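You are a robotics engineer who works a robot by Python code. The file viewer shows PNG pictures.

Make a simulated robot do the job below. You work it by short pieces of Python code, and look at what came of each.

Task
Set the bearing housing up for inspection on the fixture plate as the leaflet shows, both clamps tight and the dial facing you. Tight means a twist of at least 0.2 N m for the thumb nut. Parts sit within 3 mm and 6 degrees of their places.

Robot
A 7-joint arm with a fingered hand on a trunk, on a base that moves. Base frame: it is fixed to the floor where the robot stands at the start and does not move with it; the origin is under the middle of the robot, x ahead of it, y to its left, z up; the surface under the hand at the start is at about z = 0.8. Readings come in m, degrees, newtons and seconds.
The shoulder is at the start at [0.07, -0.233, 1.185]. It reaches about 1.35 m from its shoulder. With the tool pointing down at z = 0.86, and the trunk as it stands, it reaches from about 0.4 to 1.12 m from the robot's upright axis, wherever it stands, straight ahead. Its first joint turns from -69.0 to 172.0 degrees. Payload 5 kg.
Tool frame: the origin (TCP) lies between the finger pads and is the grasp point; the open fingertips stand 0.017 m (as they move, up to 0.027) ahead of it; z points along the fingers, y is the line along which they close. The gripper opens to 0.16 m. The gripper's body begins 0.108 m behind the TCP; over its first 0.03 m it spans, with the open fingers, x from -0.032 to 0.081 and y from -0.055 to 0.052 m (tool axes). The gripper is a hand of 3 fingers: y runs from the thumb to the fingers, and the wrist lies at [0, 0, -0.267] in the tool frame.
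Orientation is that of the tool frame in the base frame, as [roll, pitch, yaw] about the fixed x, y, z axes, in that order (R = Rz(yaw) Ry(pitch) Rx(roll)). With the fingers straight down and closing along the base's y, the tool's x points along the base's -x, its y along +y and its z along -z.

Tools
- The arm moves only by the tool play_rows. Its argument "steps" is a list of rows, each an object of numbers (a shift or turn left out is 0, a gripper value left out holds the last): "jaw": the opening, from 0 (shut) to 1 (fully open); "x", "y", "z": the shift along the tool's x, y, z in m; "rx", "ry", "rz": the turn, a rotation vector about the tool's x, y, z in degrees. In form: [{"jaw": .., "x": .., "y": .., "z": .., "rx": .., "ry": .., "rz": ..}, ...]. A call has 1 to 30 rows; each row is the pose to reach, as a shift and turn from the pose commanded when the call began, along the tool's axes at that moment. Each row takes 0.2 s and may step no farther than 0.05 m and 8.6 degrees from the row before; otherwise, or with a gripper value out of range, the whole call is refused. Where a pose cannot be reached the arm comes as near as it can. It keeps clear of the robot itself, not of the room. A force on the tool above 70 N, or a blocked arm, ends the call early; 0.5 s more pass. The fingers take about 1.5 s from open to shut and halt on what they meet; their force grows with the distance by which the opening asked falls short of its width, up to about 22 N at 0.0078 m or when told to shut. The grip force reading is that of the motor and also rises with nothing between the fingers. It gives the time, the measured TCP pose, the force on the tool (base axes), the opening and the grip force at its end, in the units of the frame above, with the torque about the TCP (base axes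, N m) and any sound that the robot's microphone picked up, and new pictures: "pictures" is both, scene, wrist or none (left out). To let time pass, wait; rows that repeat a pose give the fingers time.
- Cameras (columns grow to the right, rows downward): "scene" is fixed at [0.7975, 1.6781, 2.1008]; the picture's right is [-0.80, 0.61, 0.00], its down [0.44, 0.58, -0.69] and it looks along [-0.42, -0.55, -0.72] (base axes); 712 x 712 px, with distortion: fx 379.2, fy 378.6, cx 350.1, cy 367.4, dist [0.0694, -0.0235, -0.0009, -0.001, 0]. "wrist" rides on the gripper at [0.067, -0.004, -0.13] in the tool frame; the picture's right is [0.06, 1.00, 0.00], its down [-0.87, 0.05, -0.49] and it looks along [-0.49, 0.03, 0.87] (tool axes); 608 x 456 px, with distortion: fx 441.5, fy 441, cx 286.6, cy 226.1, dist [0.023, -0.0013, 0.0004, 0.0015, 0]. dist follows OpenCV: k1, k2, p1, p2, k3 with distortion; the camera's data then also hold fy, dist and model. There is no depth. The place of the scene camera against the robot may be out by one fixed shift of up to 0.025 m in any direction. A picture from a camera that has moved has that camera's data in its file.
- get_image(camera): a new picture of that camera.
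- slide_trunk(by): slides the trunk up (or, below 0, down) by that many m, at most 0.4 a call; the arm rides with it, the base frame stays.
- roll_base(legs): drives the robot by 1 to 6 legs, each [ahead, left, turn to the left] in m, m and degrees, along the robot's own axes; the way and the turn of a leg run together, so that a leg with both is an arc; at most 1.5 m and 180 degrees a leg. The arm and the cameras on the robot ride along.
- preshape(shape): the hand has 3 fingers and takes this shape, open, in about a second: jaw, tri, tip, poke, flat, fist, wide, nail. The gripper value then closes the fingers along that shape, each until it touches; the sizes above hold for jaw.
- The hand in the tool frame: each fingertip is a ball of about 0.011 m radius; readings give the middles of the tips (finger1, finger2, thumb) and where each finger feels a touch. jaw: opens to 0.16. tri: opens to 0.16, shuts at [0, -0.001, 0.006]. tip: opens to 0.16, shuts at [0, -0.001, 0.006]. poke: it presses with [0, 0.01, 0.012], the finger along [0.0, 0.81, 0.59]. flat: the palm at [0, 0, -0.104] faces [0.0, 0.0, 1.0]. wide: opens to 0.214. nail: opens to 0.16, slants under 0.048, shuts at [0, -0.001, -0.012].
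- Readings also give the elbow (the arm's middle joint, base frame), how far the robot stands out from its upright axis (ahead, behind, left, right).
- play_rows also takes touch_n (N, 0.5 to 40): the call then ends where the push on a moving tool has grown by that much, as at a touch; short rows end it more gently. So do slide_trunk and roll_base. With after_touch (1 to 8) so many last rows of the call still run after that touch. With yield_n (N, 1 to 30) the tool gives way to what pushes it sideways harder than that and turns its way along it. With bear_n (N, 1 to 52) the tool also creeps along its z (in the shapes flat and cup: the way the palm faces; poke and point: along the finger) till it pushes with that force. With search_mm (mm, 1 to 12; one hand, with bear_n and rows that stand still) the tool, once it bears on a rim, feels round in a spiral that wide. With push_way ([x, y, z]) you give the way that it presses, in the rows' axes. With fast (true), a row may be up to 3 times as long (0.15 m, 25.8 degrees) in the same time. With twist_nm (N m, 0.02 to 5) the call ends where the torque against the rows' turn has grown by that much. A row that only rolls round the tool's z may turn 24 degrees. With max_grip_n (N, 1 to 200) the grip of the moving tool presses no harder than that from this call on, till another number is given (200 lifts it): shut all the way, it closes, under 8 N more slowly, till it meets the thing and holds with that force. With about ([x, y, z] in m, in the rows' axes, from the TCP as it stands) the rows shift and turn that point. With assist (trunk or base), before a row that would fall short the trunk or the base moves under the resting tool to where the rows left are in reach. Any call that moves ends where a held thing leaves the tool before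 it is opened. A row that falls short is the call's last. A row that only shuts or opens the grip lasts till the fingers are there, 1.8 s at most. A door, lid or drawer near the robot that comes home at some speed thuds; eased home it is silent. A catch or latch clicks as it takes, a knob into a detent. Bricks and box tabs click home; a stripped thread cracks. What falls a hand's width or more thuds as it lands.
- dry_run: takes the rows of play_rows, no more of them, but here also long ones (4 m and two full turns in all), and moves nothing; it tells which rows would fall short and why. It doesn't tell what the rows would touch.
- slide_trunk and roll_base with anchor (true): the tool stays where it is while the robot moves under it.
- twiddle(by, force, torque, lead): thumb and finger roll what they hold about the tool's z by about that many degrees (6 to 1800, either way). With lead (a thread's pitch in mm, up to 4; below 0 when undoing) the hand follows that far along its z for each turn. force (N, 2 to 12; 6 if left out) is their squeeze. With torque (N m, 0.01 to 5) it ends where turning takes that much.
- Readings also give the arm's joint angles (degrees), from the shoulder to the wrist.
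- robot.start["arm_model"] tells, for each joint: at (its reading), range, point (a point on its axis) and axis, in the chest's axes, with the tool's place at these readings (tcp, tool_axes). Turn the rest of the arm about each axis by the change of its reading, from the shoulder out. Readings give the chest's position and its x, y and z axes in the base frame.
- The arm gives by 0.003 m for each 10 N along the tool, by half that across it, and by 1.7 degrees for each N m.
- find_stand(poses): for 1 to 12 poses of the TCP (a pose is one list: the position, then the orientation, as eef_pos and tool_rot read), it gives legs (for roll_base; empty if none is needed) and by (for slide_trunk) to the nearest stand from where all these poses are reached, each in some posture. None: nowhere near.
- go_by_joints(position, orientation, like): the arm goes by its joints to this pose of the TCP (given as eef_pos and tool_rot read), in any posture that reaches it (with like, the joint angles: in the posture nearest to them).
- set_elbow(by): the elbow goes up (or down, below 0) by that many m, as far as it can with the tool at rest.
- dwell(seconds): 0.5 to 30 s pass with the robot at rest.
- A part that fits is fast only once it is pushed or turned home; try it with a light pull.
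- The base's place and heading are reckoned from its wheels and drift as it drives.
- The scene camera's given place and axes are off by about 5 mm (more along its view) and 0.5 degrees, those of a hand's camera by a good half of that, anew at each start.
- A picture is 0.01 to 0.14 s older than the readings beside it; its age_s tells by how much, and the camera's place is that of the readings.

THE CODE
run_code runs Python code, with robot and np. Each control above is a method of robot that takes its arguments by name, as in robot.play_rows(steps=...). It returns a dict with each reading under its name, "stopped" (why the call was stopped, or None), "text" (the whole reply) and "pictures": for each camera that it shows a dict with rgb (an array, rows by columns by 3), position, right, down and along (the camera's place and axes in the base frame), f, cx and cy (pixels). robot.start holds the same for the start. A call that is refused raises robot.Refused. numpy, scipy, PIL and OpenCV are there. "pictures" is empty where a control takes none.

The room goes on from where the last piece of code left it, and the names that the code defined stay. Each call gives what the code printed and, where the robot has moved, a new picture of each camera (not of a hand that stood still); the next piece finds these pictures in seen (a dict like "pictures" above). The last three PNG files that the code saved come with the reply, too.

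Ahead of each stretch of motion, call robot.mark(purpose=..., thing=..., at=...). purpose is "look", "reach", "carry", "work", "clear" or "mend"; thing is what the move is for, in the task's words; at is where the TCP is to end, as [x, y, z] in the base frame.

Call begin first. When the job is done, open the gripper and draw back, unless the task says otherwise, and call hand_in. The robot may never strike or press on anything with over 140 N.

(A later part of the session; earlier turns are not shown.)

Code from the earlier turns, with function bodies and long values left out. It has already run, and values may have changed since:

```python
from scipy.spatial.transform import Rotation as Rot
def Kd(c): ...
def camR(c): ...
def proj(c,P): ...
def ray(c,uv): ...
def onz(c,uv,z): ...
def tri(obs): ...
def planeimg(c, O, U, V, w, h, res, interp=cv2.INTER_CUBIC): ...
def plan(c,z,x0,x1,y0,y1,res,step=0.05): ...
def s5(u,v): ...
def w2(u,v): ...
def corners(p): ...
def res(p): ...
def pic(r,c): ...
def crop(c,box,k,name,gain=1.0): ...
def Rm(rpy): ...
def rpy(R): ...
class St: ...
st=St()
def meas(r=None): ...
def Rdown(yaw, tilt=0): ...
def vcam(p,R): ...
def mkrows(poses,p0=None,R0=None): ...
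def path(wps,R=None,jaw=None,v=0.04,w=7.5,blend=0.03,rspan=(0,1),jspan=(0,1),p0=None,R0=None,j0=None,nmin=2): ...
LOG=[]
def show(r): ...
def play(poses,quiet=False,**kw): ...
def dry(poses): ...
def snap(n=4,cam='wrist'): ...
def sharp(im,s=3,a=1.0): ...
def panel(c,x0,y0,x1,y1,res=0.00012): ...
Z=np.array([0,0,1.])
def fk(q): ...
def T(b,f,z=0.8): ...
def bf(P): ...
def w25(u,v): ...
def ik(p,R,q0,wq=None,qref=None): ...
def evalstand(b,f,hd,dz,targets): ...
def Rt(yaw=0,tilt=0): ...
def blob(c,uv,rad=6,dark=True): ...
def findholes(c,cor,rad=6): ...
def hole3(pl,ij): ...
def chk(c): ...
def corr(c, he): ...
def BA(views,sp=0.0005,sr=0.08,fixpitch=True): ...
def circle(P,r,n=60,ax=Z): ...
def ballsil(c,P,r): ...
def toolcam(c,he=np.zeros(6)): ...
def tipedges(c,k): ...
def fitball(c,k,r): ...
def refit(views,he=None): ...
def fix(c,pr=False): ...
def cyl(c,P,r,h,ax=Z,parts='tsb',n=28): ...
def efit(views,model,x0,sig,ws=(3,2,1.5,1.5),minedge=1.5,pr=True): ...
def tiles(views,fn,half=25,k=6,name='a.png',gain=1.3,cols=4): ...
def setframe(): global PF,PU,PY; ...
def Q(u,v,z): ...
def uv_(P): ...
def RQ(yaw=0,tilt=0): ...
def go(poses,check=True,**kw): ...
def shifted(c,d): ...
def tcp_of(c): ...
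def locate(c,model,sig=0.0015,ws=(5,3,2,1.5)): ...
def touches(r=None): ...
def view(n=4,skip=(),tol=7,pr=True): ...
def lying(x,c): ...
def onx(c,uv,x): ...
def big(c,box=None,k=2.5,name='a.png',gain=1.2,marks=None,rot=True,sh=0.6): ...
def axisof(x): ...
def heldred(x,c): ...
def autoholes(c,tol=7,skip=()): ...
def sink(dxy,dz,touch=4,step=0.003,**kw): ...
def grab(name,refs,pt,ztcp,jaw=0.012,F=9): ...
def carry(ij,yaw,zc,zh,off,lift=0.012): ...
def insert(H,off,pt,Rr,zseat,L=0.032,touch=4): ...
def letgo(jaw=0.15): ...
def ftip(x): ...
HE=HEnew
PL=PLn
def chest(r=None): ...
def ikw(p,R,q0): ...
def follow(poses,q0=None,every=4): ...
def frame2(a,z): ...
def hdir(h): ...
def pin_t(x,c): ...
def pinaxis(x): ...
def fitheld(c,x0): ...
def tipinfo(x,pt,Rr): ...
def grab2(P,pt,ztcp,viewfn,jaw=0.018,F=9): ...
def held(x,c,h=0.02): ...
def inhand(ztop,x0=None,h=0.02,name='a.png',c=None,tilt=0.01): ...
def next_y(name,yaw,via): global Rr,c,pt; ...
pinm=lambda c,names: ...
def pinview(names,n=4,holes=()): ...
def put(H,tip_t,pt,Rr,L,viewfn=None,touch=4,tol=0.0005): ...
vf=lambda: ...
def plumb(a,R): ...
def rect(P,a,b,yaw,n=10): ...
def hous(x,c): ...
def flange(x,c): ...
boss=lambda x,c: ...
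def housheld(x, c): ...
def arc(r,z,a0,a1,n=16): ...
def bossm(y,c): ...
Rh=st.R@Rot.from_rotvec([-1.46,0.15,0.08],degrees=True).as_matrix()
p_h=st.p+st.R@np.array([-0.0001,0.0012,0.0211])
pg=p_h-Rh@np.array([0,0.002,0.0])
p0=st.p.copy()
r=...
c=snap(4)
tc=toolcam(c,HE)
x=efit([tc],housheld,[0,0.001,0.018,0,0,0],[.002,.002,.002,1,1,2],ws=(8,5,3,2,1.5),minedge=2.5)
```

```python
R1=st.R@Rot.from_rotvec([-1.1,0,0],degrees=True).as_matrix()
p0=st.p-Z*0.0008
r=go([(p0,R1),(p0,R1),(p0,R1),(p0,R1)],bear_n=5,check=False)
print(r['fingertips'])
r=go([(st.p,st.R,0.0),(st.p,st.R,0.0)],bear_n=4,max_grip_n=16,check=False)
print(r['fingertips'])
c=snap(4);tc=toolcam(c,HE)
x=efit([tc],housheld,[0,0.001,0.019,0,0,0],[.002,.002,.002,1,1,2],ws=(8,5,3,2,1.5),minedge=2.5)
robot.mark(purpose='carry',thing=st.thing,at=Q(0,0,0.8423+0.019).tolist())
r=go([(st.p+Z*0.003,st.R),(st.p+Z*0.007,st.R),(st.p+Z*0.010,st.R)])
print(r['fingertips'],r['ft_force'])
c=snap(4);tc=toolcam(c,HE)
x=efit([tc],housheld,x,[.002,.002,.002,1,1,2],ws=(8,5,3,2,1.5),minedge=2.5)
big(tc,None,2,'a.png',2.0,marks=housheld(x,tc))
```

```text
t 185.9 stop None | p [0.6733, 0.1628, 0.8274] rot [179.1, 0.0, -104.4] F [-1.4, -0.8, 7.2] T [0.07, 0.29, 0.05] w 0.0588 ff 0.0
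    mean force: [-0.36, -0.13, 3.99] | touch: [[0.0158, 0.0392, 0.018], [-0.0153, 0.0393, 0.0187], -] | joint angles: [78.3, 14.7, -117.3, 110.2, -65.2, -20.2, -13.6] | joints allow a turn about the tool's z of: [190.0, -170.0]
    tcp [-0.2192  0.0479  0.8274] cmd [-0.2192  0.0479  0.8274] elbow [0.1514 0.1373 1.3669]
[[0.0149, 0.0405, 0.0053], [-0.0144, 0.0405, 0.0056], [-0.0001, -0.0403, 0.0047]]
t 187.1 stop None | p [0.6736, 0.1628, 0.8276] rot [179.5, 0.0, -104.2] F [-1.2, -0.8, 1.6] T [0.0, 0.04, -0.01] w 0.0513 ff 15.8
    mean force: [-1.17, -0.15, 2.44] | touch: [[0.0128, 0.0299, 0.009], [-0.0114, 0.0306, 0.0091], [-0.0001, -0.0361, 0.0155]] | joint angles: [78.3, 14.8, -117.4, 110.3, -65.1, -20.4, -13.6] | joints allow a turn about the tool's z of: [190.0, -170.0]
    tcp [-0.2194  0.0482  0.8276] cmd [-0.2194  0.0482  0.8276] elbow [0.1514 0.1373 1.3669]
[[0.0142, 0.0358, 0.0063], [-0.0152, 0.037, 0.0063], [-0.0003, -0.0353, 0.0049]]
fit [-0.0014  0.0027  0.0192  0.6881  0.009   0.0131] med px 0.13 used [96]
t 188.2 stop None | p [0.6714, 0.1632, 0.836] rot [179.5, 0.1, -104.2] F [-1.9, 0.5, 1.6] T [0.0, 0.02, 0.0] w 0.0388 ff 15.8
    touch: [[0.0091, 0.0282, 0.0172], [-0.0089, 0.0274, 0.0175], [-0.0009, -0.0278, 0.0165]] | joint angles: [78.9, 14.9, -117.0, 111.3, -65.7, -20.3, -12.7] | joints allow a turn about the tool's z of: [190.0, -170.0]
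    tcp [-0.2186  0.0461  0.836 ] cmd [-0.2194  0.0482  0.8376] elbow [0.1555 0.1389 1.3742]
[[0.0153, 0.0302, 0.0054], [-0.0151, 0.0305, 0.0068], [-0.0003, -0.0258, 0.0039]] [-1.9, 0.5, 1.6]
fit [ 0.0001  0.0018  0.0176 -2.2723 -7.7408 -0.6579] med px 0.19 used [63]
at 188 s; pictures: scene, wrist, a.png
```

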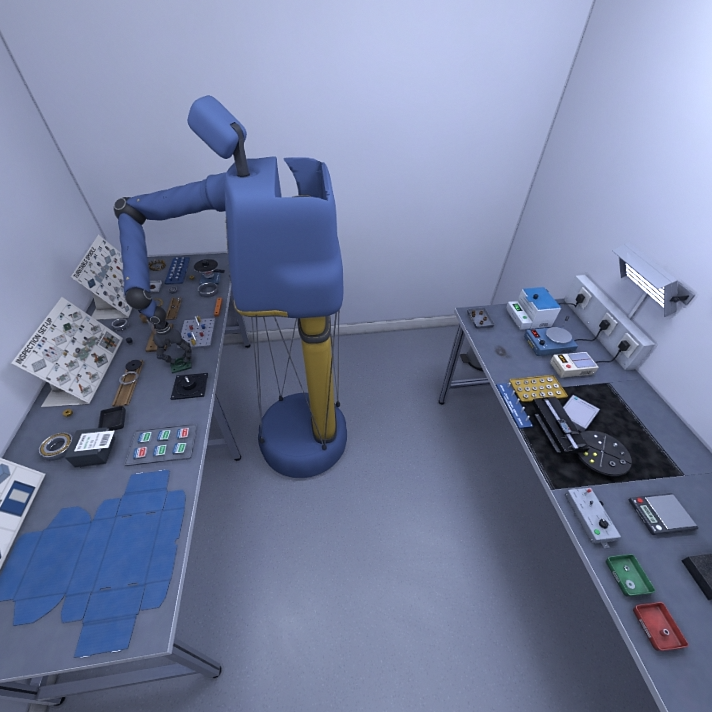

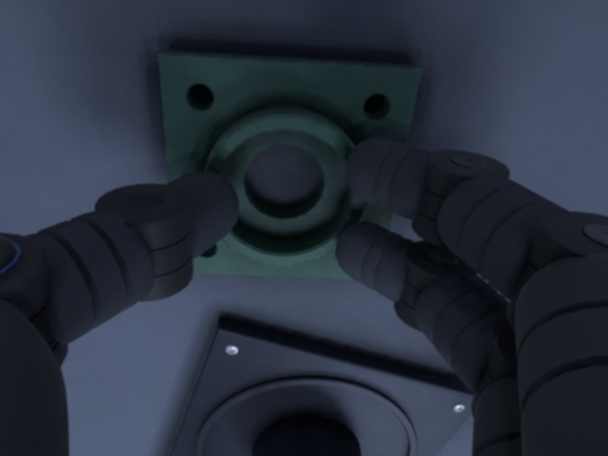

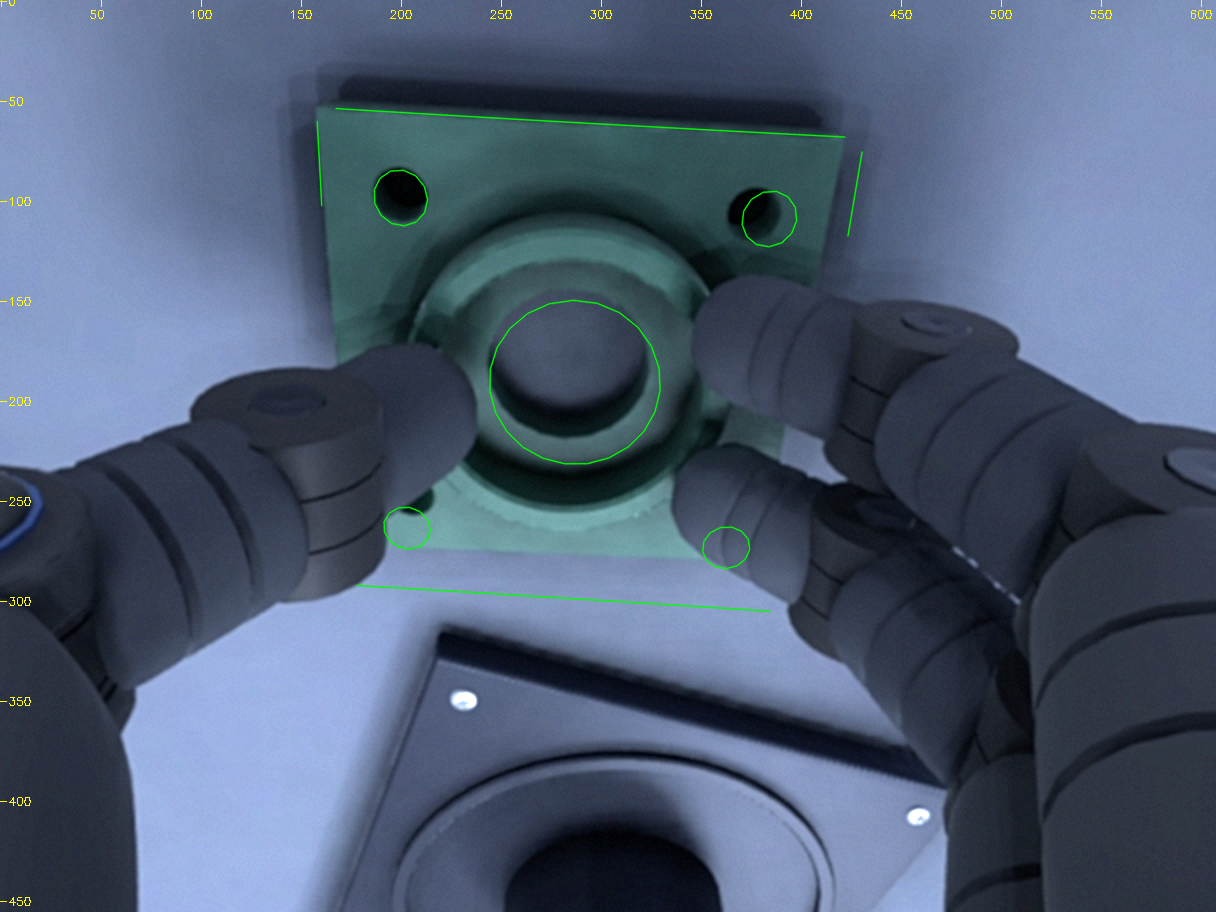

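```python
x=efit([tc],housheld,[0,0.001,0.0275,0.5,0,0],[.002,.002,.002,1,1,2],ws=(8,5,3,2,1.5),minedge=2.5)
big(tc,(80,30,520,330),2.7,'a.png',2.5,marks=housheld(x,tc))
for r in LOG[:60]:
    t=r['text']
    L=[l for l in t.split('\n') if 'touch' in l or 'stop' in l or 'sound' in l]
    if L and r['time']<78: print(r['time'],r['shape'],np.round(uv_(r['eef_pos']),4),r['gripper_width'],r['finger_force'],r['ft_force'],r['fingertips'],L)
print(LOG[-1]['text'])
```

```text
fit [-0.0012  0.0009  0.0283  0.3951  0.1082 -0.3629] med px 0.19 used [88]
26.9 tip [0.0684 0.1546 0.8403] 0.0019 9.4 [0.6, 0.7, -0.2] [[0.0149, 0.0098, 0.006], [-0.0142, 0.0123, 0.0055], [0.0, -0.0147, 0.0053]] ['touch: [[0.0056, 0.0069, 0.0064], [-0.0088, 0.0086, 0.0067], [-0.0007, -0.0041, 0.0058]]']
28.9 tip [0.0671 0.1541 0.8688] 0.0005 13.9 [0.0, 0.5, -0.3] [[0.0155, 0.0036, 0.004], [-0.0153, 0.0129, 0.0073], [0.0007, -0.0098, 0.0038]] ['touch: [[0.0069, 0.0036, 0.0054], [-0.0079, 0.0098, 0.0072], [0.0006, -0.0012, 0.0067]]']
29.6 tip [0.0679 0.1508 0.878 ] 0.0 12.3 [-0.7, -0.4, 0.8] [[0.015, 0.0052, 0.0035], [-0.0148, 0.0061, 0.0043], [-0.0001, -0.0061, 0.0031]] ['stopped in row 2: the held thing left the tool; the commanded pose is now the measured one']
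35.4 tip [-0.0827  0.1517  0.8393] 0.0004 6.4 [0.1, -0.9, 1.1] [[0.0148, 0.0104, 0.007], [-0.0148, 0.0112, 0.006], [0.0003, -0.0125, 0.0054]] ['touch: [[0.007, 0.0074, 0.0059], [-0.0069, 0.0073, 0.0067], [-0.0001, -0.0038, 0.0061]]']
38.3 tip [-0.0829  0.1515  0.8459] 0.0 6.4 [0.5, -1.2, -1.1] [[0.0144, 0.0115, 0.0068], [-0.0152, 0.0098, 0.0075], [0.0003, -0.0125, 0.0054]] ['touch: [[0.0068, 0.0071, 0.0059], [-0.0069, 0.0065, 0.0067], [0.0001, -0.0034, 0.0066]]']
41.8 tip [-0.0252 -0.0305  0.8563] 0.0005 6.2 [0.4, 0.2, 0.3] [[0.0144, 0.0115, 0.0068], [-0.0152, 0.0098, 0.0075], [0.0003, -0.0125, 0.0054]] ['touch: [[0.0083, 0.0073, 0.006], [-0.0071, 0.0072, 0.0071], [-0.0003, -0.0032, 0.005]]']
43.8 tip [-0.0262 -0.0286  0.8387] 0.0004 6.3 [0.7, 0.6, 0.8] [[0.0158, 0.0103, 0.0056], [-0.0152, 0.0098, 0.0075], [0.0003, -0.0125, 0.0054]] ['touch: [[0.0081, 0.0064, 0.0063], [-0.0068, 0.0074, 0.0068], [-0.0001, -0.0027, 0.0044]]', "stopped in row 6: the force on the tool changed by as much as was asked; the commanded pose now lies on the row's line, as far along as the tool got"]
44.8 tip [-0.0247 -0.0283  0.8386] 0.0007 8.8 [1.7, 1.2, 4.4] [[0.0158, 0.0103, 0.0056], [-0.0152, 0.0101, 0.0064], [0.0008, -0.0118, 0.0042]] ['touch: [[0.0078, 0.0073, 0.0061], [-0.0086, 0.006, 0.0075], [-0.0002, -0.0033, 0.0055]]']
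45.9 tip [-0.0259 -0.0281  0.8415] 0.0014 6.7 [-0.9, 0.0, -0.1] [[0.0149, 0.0106, 0.0059], [-0.0149, 0.0106, 0.0063], [0.0008, -0.0118, 0.0042]] ['touch: [[0.0079, 0.0073, 0.0059], [-0.0079, 0.0072, 0.0069], [-0.0002, -0.0022, 0.0048]]']
47.0 tip [-0.0254 -0.0268  0.838 ] 0.0013 9.5 [-1.0, -0.5, 2.7] [[0.0156, 0.01, 0.006], [-0.0154, 0.0099, 0.0065], [-0.0004, -0.0123, 0.004]] ['touch: [[0.0085, 0.0062, 0.0059], [-0.008, 0.0066, 0.0061], [-0.0005, -0.003, 0.0057]]']
53.2 tip [-0.0329  0.1531  0.839 ] 0.0032 6.3 [0.5, -0.4, 0.4] [[0.0156, 0.0103, 0.0053], [-0.0153, 0.0093, 0.0073], [0.0002, -0.0148, 0.0039]] ['touch: [[0.0068, 0.0063, 0.005], [-0.0076, 0.0064, 0.0069], [-0.0002, -0.005, 0.0049]]']
55.7 tip [0.0362 0.0284 0.8588] 0.0024 6.0 [0.0, -0.3, -0.1] [[0.0156, 0.0103, 0.0053], [-0.0156, 0.0082, 0.006], [0.0001, -0.0137, 0.0048]] ['touch: [[0.0072, 0.0068, 0.0054], [-0.0076, 0.0059, 0.0071], [-0.0003, -0.0039, 0.0054]]']
58.0 tip [0.033  0.0303 0.8388] 0.0021 8.0 [0.5, -0.2, 1.8] [[0.0156, 0.0103, 0.0053], [-0.0156, 0.0082, 0.006], [0.0001, -0.0137, 0.0048]] ['touch: [[0.0069, 0.0057, 0.0053], [-0.0085, 0.0058, 0.0056], [-0.0006, -0.0041, 0.0053]]', "stopped in row 8: the force on the tool changed by as much as was asked; the commanded pose now lies on the row's line, as far along as the tool got"]
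64.0 tip [0.0181 0.1538 0.8395] 0.0041 8.6 [0.0, -0.2, 0.0] [[0.0135, 0.0116, 0.0061], [-0.0153, 0.011, 0.0065], [0.0003, -0.0128, 0.0038]] ['touch: [[0.0073, 0.0076, 0.0059], [-0.0076, 0.0081, 0.006], [-0.0009, -0.0038, 0.0045]]']
66.3 tip [-0.0241  0.0287  0.8577] 0.0041 6.2 [-0.6, -0.2, -1.0] [[0.0135, 0.0116, 0.0061], [-0.0142, 0.0099, 0.0055], [0.0003, -0.0128, 0.0038]] ['touch: [[0.0086, 0.0075, 0.0062], [-0.0074, 0.0077, 0.0062], [-0.0009, -0.003, 0.0049]]']
68.5 tip [-0.0272  0.0269  0.8389] 0.0037 7.6 [-0.7, -1.4, 2.1] [[0.0135, 0.0116, 0.0061], [-0.0142, 0.0099, 0.0055], [0.0003, -0.0128, 0.0038]] ['touch: [[0.0085, 0.0068, 0.0052], [-0.0067, 0.007, 0.0061], [-0.001, -0.004, 0.005]]', "stopped in row 7: the force on the tool changed by as much as was asked; the commanded pose now lies on the row's line, as far along as the tool got"]
76.1 tip [0.0516 0.1711 0.8329] 0.0269 0.1 [0.4, 0.2, 1.4] [[0.0149, 0.0244, 0.0058], [-0.0143, 0.0248, 0.0067], [-0.0001, -0.0253, 0.0049]] ['touch: [[0.0175, 0.0223, 0.0201], -, -]', "stopped in row 6: the force on the tool changed by as much as was asked; the commanded pose now lies on the row's line, as far along as the tool got"]
77.0 tip [0.0503 0.1713 0.833 ] 0.0072 3.4 [0.1, -0.7, 2.9] [[0.0148, 0.0143, 0.0075], [-0.0146, 0.0148, 0.0075], [0.0004, -0.0165, 0.0044]] ['touch: [[0.0162, 0.0055, 0.0093], [-0.0134, 0.0055, 0.0084], [0.0002, -0.0145, 0.0126]]']
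time: 188.2
eef_pos: [0.6714, 0.1632, 0.836]
tool_rot: [179.5, 0.1, -104.2]
ft_force: [-1.9, 0.5, 1.6]
wrist_torque: [0.0, 0.02, 0.0]
gripper_width: 0.0388
finger_force: 15.8
shape: jaw
fingertips: [[0.0153, 0.0302, 0.0054], [-0.0151, 0.0305, 0.0068], [-0.0003, -0.0258, 0.0039]]
touch: [[0.0091, 0.0282, 0.0172], [-0.0089, 0.0274, 0.0175], [-0.0009, -0.0278, 0.0165]]
joint angles: [78.9, 14.9, -117.0, 111.3, -65.7, -20.3, -12.7]
elbow: [0.5514, -0.2061, 1.3742]
joints allow a turn about the tool's z of: [190.0, -170.0]
trunk travel left (down, up): [-0.886, 0.054]
robot x, y, heading: [0.2085, 0.4086, -31.5]
stands out: [0.699, 0.28, 0.28, 0.433]
chest position: [0.2159, 0.4025, 1.4951]
chest axes: [[0.8531, -0.5218, -0.0043], [0.5218, 0.8531, 0.0023], [0.0025, -0.0042, 1.0]]
at 188 s; pictures: a.png
```

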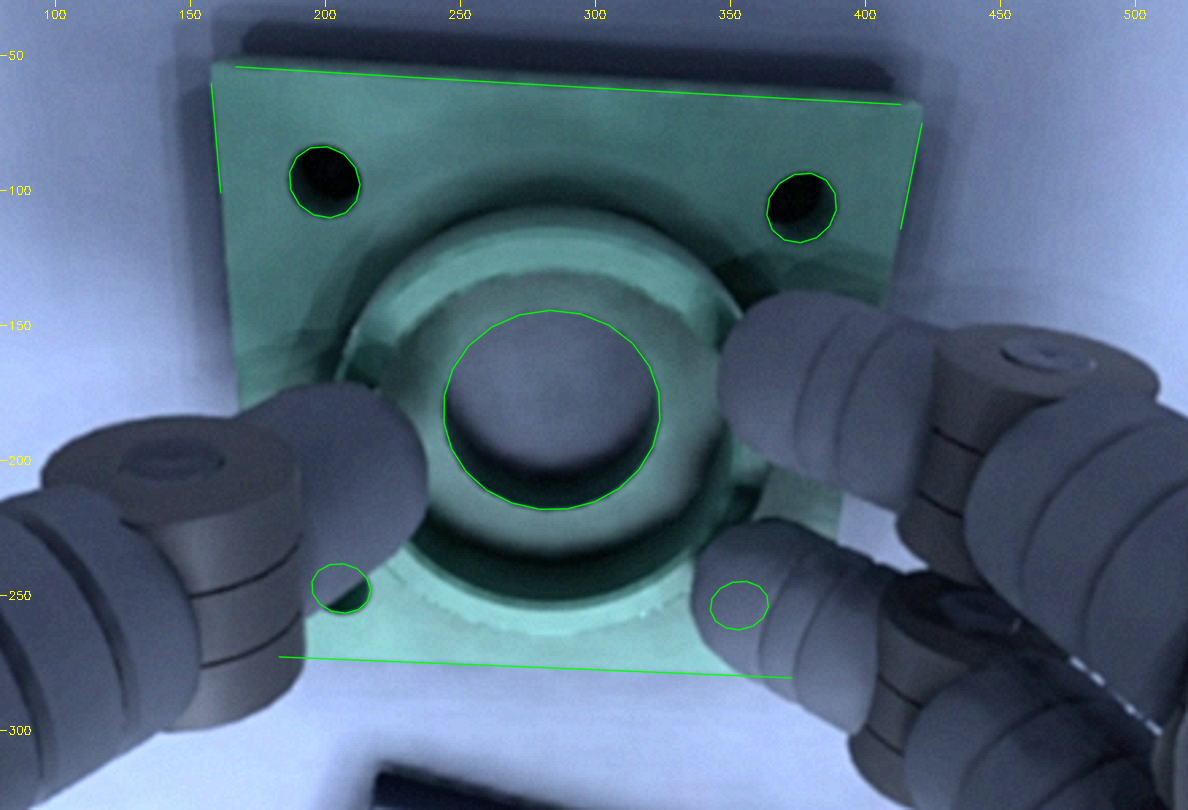

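```python
robot.mark(purpose='mend',thing=st.thing,at=(st.p+Z*0.003).tolist())
def hfit(x0,n=4,name=None):
    c=snap(n);tc=toolcam(c,HE)
    x=efit([tc],housheld,x0,[.002,.002,.002,1,1,2],ws=(8,5,3,2,1.5),minedge=2.5)
    if name: big(tc,(80,30,520,330),2.7,name,2.5,marks=housheld(x,tc))
    return x
p0=st.p-Z*0.002
r=go([(p0,st.R,0.247)]*5,bear_n=7,check=False)
print(r['fingertips'])
r=go([(st.p,st.R,0.0)]*2,bear_n=7,max_grip_n=200,check=False)
print(r['fingertips'])
x1=hfit([-0.0012,0.0009,0.026,0.4,0.1,-0.3])
p0=st.p.copy()
r=go([(p0+Z*d,st.R) for d in (0.0015,0.003,0.0045,0.006,0.007,0.007,0.007,0.007)])
print(r['fingertips'])
x2=hfit(x1,name='a.png')
```

```text
t 189.5 stop None | p [0.6722, 0.1621, 0.8377] rot [179.1, 0.1, -104.1] F [-0.6, 1.4, 6.0] T [0.04, 0.15, -0.01] w 0.0398 ff 0.1
    mean force: [-2.35, 0.23, 7.9] | touch: [[0.0128, 0.0266, 0.0162], [-0.0125, 0.0281, 0.0163], [-0.0006, -0.0268, 0.0148]] | joint angles: [78.9, 15.0, -116.9, 111.2, -65.7, -20.0, -13.0] | joints allow a turn about the tool's z of: [190.0, -170.0]
    tcp [-0.2181  0.0473  0.8377] cmd [-0.2181  0.0473  0.8377] elbow [0.1555 0.1389 1.3742]
[[0.0153, 0.0302, 0.0054], [-0.0151, 0.0305, 0.0068], [0.0007, -0.0342, 0.0063]]
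t 190.3 stop None | p [0.6724, 0.1633, 0.8357] rot [179.4, 0.1, -104.1] F [-4.7, 1.3, 8.0] T [0.0, 0.1, 0.0] w 0.0371 ff 22.3
    mean force: [-2.67, 0.47, 6.82] | touch: [[0.0099, 0.0272, 0.0171], [-0.0103, 0.0275, 0.0167], [-0.0012, -0.0282, 0.0152]] | joint angles: [78.8, 14.9, -117.0, 111.2, -65.8, -20.1, -12.8] | joints allow a turn about the tool's z of: [190.0, -170.0]
    tcp [-0.2192  0.0469  0.8357] cmd [-0.2192  0.0469  0.8357] elbow [0.151  0.1355 1.3716]
[[0.0154, 0.0293, 0.0066], [-0.015, 0.0287, 0.0055], [0.0001, -0.026, 0.0025]]
fit [-0.0011 -0.      0.0279  0.8392  0.1279 -0.2108] med px 0.18 used [89]
t 192.0 stop None | p [0.6714, 0.1625, 0.8409] rot [179.5, 0.0, -104.1] F [-0.2, -0.6, -5.6] T [0.0, 0.04, 0.01] w 0.0356 ff 22.2
    mean force: [0.17, -0.1, -5.49] | touch: [[0.009, 0.0261, 0.0184], [-0.0087, 0.0254, 0.0189], [-0.0006, -0.0306, 0.017]] | joint angles: [79.0, 15.0, -116.8, 111.7, -66.0, -20.3, -12.4] | joints allow a turn about the tool's z of: [190.0, -170.0]
    tcp [-0.218   0.0465  0.8409] cmd [-0.2192  0.0469  0.8427] elbow [0.1548 0.1368 1.3746]
[[0.0147, 0.0262, 0.0057], [-0.0148, 0.0282, 0.0061], [0.0006, -0.0272, 0.0037]]
fit [-0.0011 -0.0013  0.0286  0.8748  0.2881 -0.117 ] med px 0.18 used [86]
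at 192 s; pictures: scene, wrist, a.png
```

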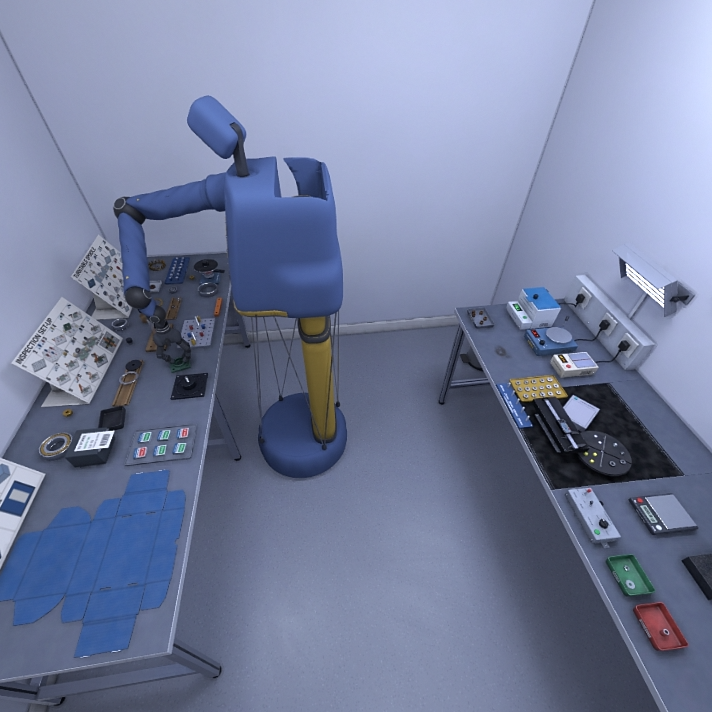

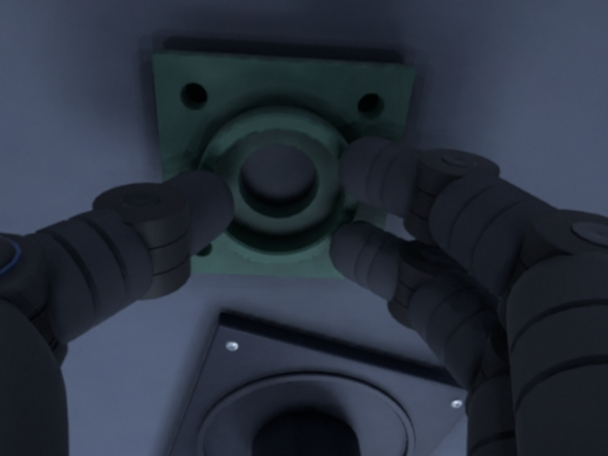

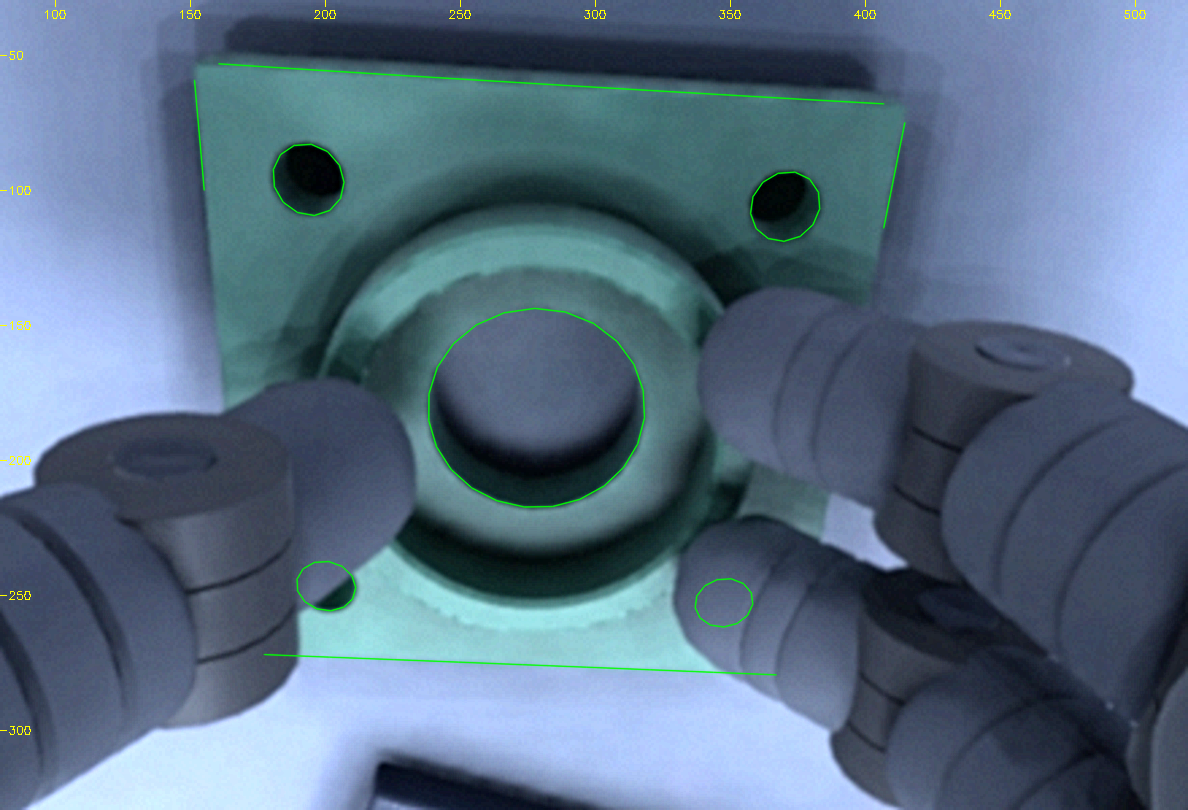

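```python
for k in range(2):
    r=robot.dwell(seconds=2.0);st.r=r
    print(r['time'],r['ft_force'],r['fingertips'],r.get('touch'),r['gripper_width'])
    x3=hfit(x2,n=6)
    print(np.round((x3-x2)[:3]*1000,2),np.round((x3-x2)[3:],2))
```

```text
194.0 [-0.4, 0.3, -5.6] [[0.0147, 0.0262, 0.0057], [-0.0148, 0.0282, 0.0061], [0.0006, -0.0272, 0.0037]] [[0.0085, 0.0254, 0.0177], [-0.009, 0.0264, 0.0183], [-0.0013, -0.0302, 0.017]] 0.0356
fit [-0.0012 -0.0013  0.0286  0.9552  0.3031 -0.127 ] med px 0.16 used [86]
[-0.02  0.    0.04] [ 0.08  0.01 -0.01]
196.0 [-0.4, -0.7, -4.9] [[0.0147, 0.0262, 0.0057], [-0.0148, 0.0282, 0.0061], [0.0006, -0.0272, 0.0037]] [[0.0091, 0.0256, 0.0179], [-0.0094, 0.0262, 0.0186], [-0.0013, -0.0305, 0.0182]] 0.0356
fit [-0.0012 -0.0013  0.0286  0.7251  0.2653 -0.1562] med px 0.15 used [84]
[-0.02 -0.01  0.04] [-0.15 -0.02 -0.04]
at 196 s; pictures: scene, wrist
```

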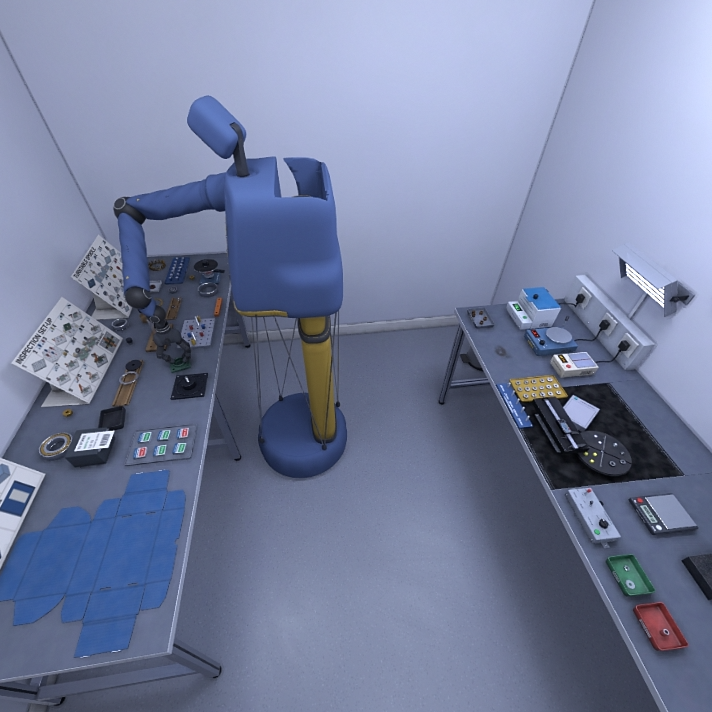

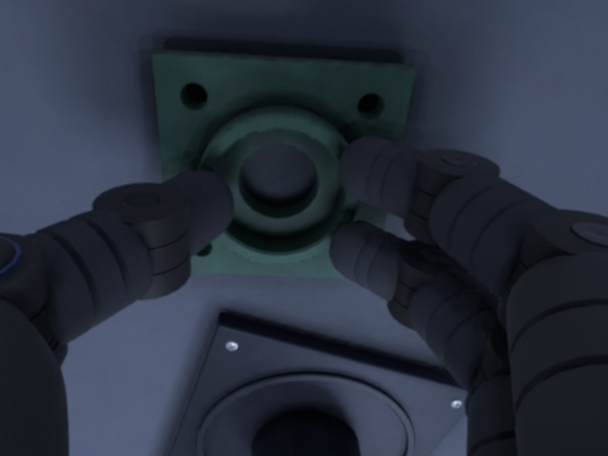

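```python
XH=x3.copy();XH[3:]=[0.85,0.29,-0.13]
MH=Rot.from_rotvec(XH[3:],degrees=True).as_matrix()
Rp=RQ(90)@MH.T
pe=Q(0,0,0.8423+0.016)-Rp@XH[:3]
robot.mark(purpose='carry',thing=st.thing,at=(pe-Z*0.016).tolist())
zc=0.922
ps=path([np.r_[st.p[:2]+PU[:2]*0.02,zc],np.r_[pe[:2],zc],pe],Rp,v=0.016,blend=0.03,rspan=(0.15,0.75))
print(len(ps))
r=go(ps)
print(r['fingertips'],r.get('touch'))
x4=hfit(XH,name='b.png')
c,pt,Rr=view()
Hc=pt+Rr@x4[:3];MHw=Rr@Rot.from_rotvec(x4[3:],degrees=True).as_matrix()
print('housing',uv_(Hc),'rot err',Rot.from_matrix(MHw@RQ(90).T).as_rotvec(degrees=True))
big(c,None,2,'a.png',1.8,marks=[hole3(PL,h[0]) for h in c['holes']])
```

```text
21
t 200.8 stop None | p [0.5197, -0.0043, 0.8845] rot [179.0, 0.2, -120.7] F [-0.5, -0.6, -5.7] T [0.01, 0.02, -0.01] w 0.0352 ff 21.9
    touch: [[0.0092, 0.0266, 0.0176], [-0.0091, 0.026, 0.0181], [-0.0008, -0.0309, 0.017]] | joint angles: [82.4, 41.3, -119.1, 127.9, -65.4, -24.3, -8.2] | joints allow a turn about the tool's z of: [180.0, -160.0]
    tcp [0.0028 0.0007 0.8845] cmd [ 0.0013 -0.0009  0.8869] elbow [0.3926 0.0437 1.4196]
[[0.0147, 0.0262, 0.0057], [-0.0148, 0.0282, 0.0061], [-0.0004, -0.0282, 0.0042]] [[0.0092, 0.0266, 0.0176], [-0.0091, 0.026, 0.0181], [-0.0008, -0.0309, 0.017]]
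fit [-0.0012 -0.0013  0.029   0.9365  0.25   -0.2294] med px 0.26 used [84]
3 holes
pose fix [ 1.0061 -1.8215  0.1367 -0.0665 -0.0122 -0.0392] res px 0.03985508309187678
seen tcp [0.0038 0.001  0.8843] tilt [ 0.0902  0.037  -0.0032] cmd [ 0.0013 -0.0009  0.8869] meas [0.0028 0.0007 0.8845]
housing [0.0024 0.0019 0.8552] rot err [ 0.0811 -0.0585  0.0956]
at 201 s; pictures: scene, wrist, b.png, a.png
```

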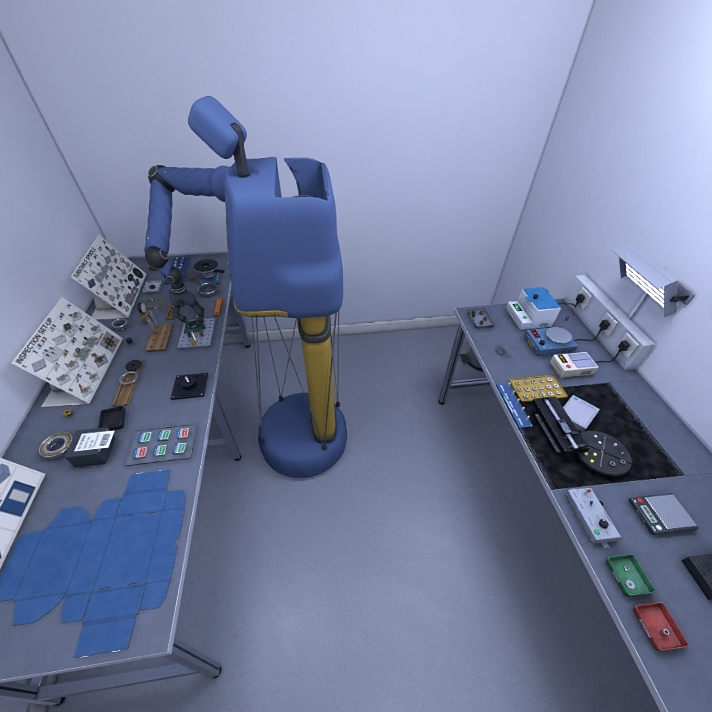

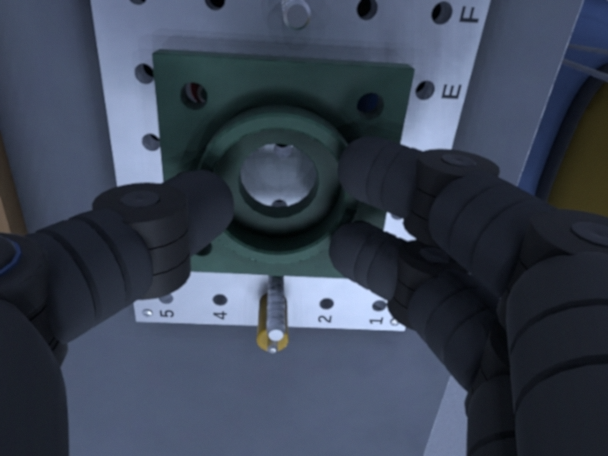

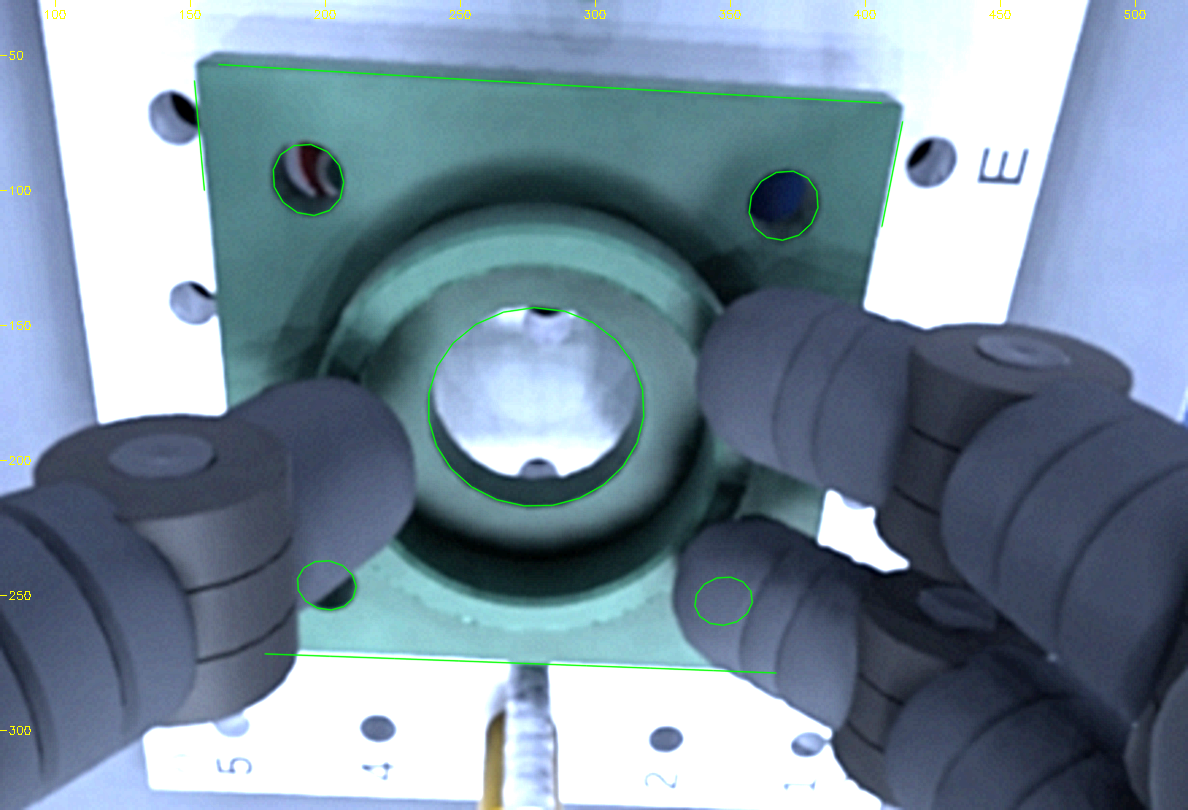

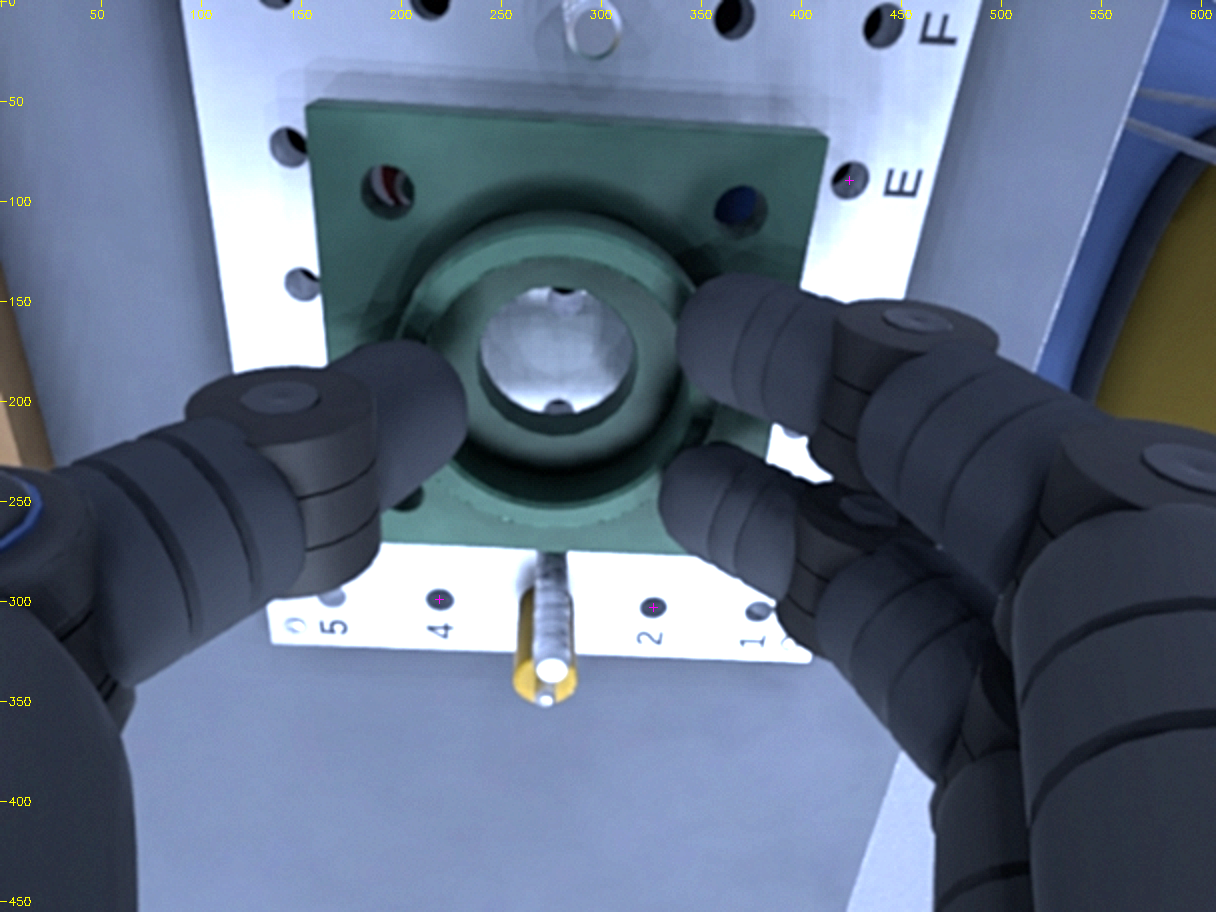

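```python
def platefit(c,ijs,rh=0.0043,ws=(4,3,2,1.5),sig=(0.0015,0.08),extra=None,minedge=4):
    """tie camera c (raw) to the plate by the edges of the listed holes"""
    c0=corr(c,HE);pts=[circle(hole3(PL,ij),rh,20) for ij in ijs]+(extra or [])
    C0=c0['position']
    def md(x,cc):
        M=Rot.from_rotvec(x[3:6],degrees=True).as_matrix();return [(p-C0)@M.T+C0+x[:3] for p in pts]
    x=efit([c0],md,np.zeros(6),[sig[0]]*3+[sig[1]]*3,ws=ws,minedge=minedge)
    M=Rot.from_rotvec(x[3:6],degrees=True).as_matrix();d=dict(c0)
    d['position']=C0-M.T@x[:3]
    for k in('right','down','along'):d[k]=M.T@c0[k]
    return d,pts
craw=snap(6)
d,pts=platefit(craw,[(2,-2),(2,-1),(1,-2),(1,2),(0,2),(-3,1),(-3,-1),(-3,-2)])
pt,Rr=tcp_of(d);Hc=pt+Rr@XH[:3];print('tcp',uv_(pt),'housing',uv_(Hc),Rot.from_matrix(Rr@MH@RQ(90).T).as_rotvec(degrees=True))
big(d,(90,0,500,370),3,'a.png',1.3,marks=pts+[circle(Q(0.03,0.03,0.8323+h),0.004,20) for h in(0,0.008)])
```

```text
fit [ 0.0013  0.0011  0.0008  0.0257 -0.0837  0.0483] med px 0.48 used [147]
tcp [0.0038 0.0013 0.8845] housing [0.0024 0.0021 0.8559] [ 0.1104  0.0634 -0.0246]
at 201 s; pictures: a.png
```

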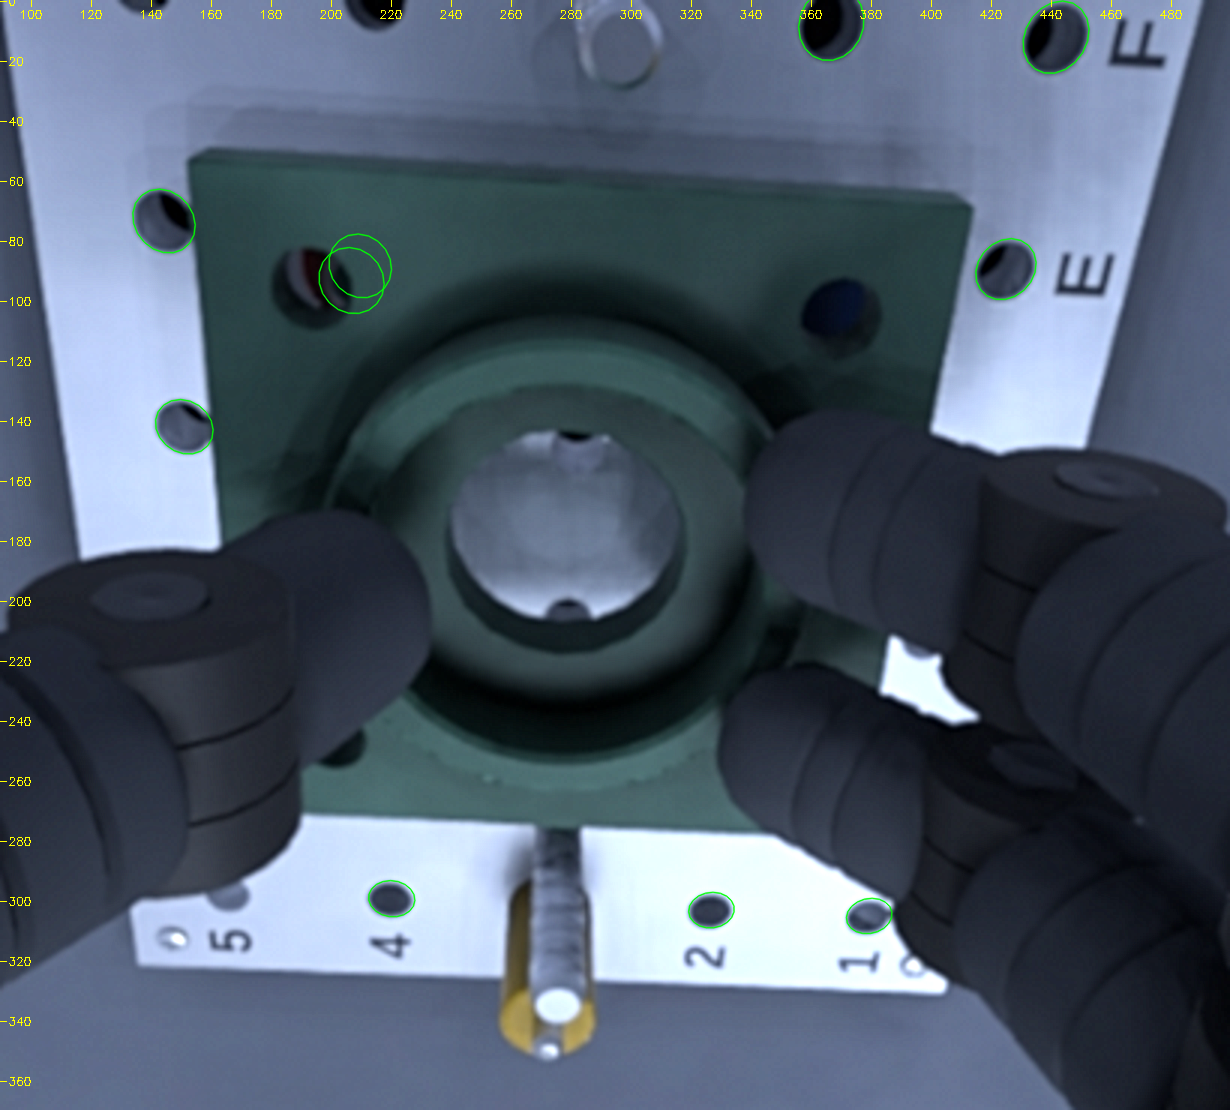

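```python
robot.mark(purpose='carry',thing=st.thing,at=(st.p-Z*0.014).tolist())
e=Hc-Q(0,0,Hc[2]);p=st.p-e-Z*0.003
go([(st.p+(p-st.p)*0.6,st.R),(p,st.R)],quiet=True)
def hview():
    craw=snap(6);d,pts=platefit(craw,[(2,-2),(2,-1),(1,-2),(1,2),(0,2),(-3,1),(-3,-1),(-3,-2)],rh=0.0041)
    pt,Rr=tcp_of(d);Hc=pt+Rr@XH[:3];print('housing',uv_(Hc),Rot.from_matrix(Rr@MH@RQ(90).T).as_rotvec(degrees=True));return d,Hc
d,Hc=hview()
e=Hc-Q(0,0,Hc[2])
assert np.linalg.norm(e)<0.0015
r=sink(-e*0.9,-(Hc[2]-0.8423)-0.003,touch=6,step=0.002)
d,Hc=hview();x5=hfit(XH)
big(d,(90,0,500,370),3,'a.png',1.5)
```

```text
fit [ 0.0006  0.001   0.0011 -0.0731 -0.0232 -0.0057] med px 0.22 used [144]
housing [ 0.0006 -0.0001  0.8534] [0.0496 0.064  0.1029]
t 204.0 stop stopped in row 8: the force on the tool changed by as much as was asked; the commanded pose now lies on the row's line, as far along as the tool got | p [0.5194, 0.0014, 0.8717] rot [179.4, 0.3, -120.6] F [0.2, 0.2, -4.4] T [-0.04, -0.01, 0.0] w 0.0356 ff 21.6
    touch: [[0.0087, 0.0256, 0.018], [-0.0089, 0.0259, 0.0178], [-0.0017, -0.0299, 0.0171]] | joint angles: [81.2, 40.7, -119.7, 127.2, -64.3, -25.8, -8.6] | joints allow a turn about the tool's z of: [180.0, -160.0] | stopped in row 8: the force on the tool changed by as much as was asked; the commanded pose now lies on the row's line, as far along as the tool got
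    tcp [-0.002  -0.0024  0.8717] cmd [-0.002  -0.0024  0.8717] elbow [0.3872 0.0462 1.4044]
fit [ 0.0021  0.0012 -0.     -0.1394 -0.048   0.0262] med px 0.22 used [140]
housing [-0.0009 -0.0008  0.8426] [-0.0014 -0.2624  0.065 ]
fit [-0.0013 -0.0012  0.0294  0.8508  0.3775 -0.3847] med px 0.18 used [83]
at 204 s; pictures: scene, wrist, a.png
```

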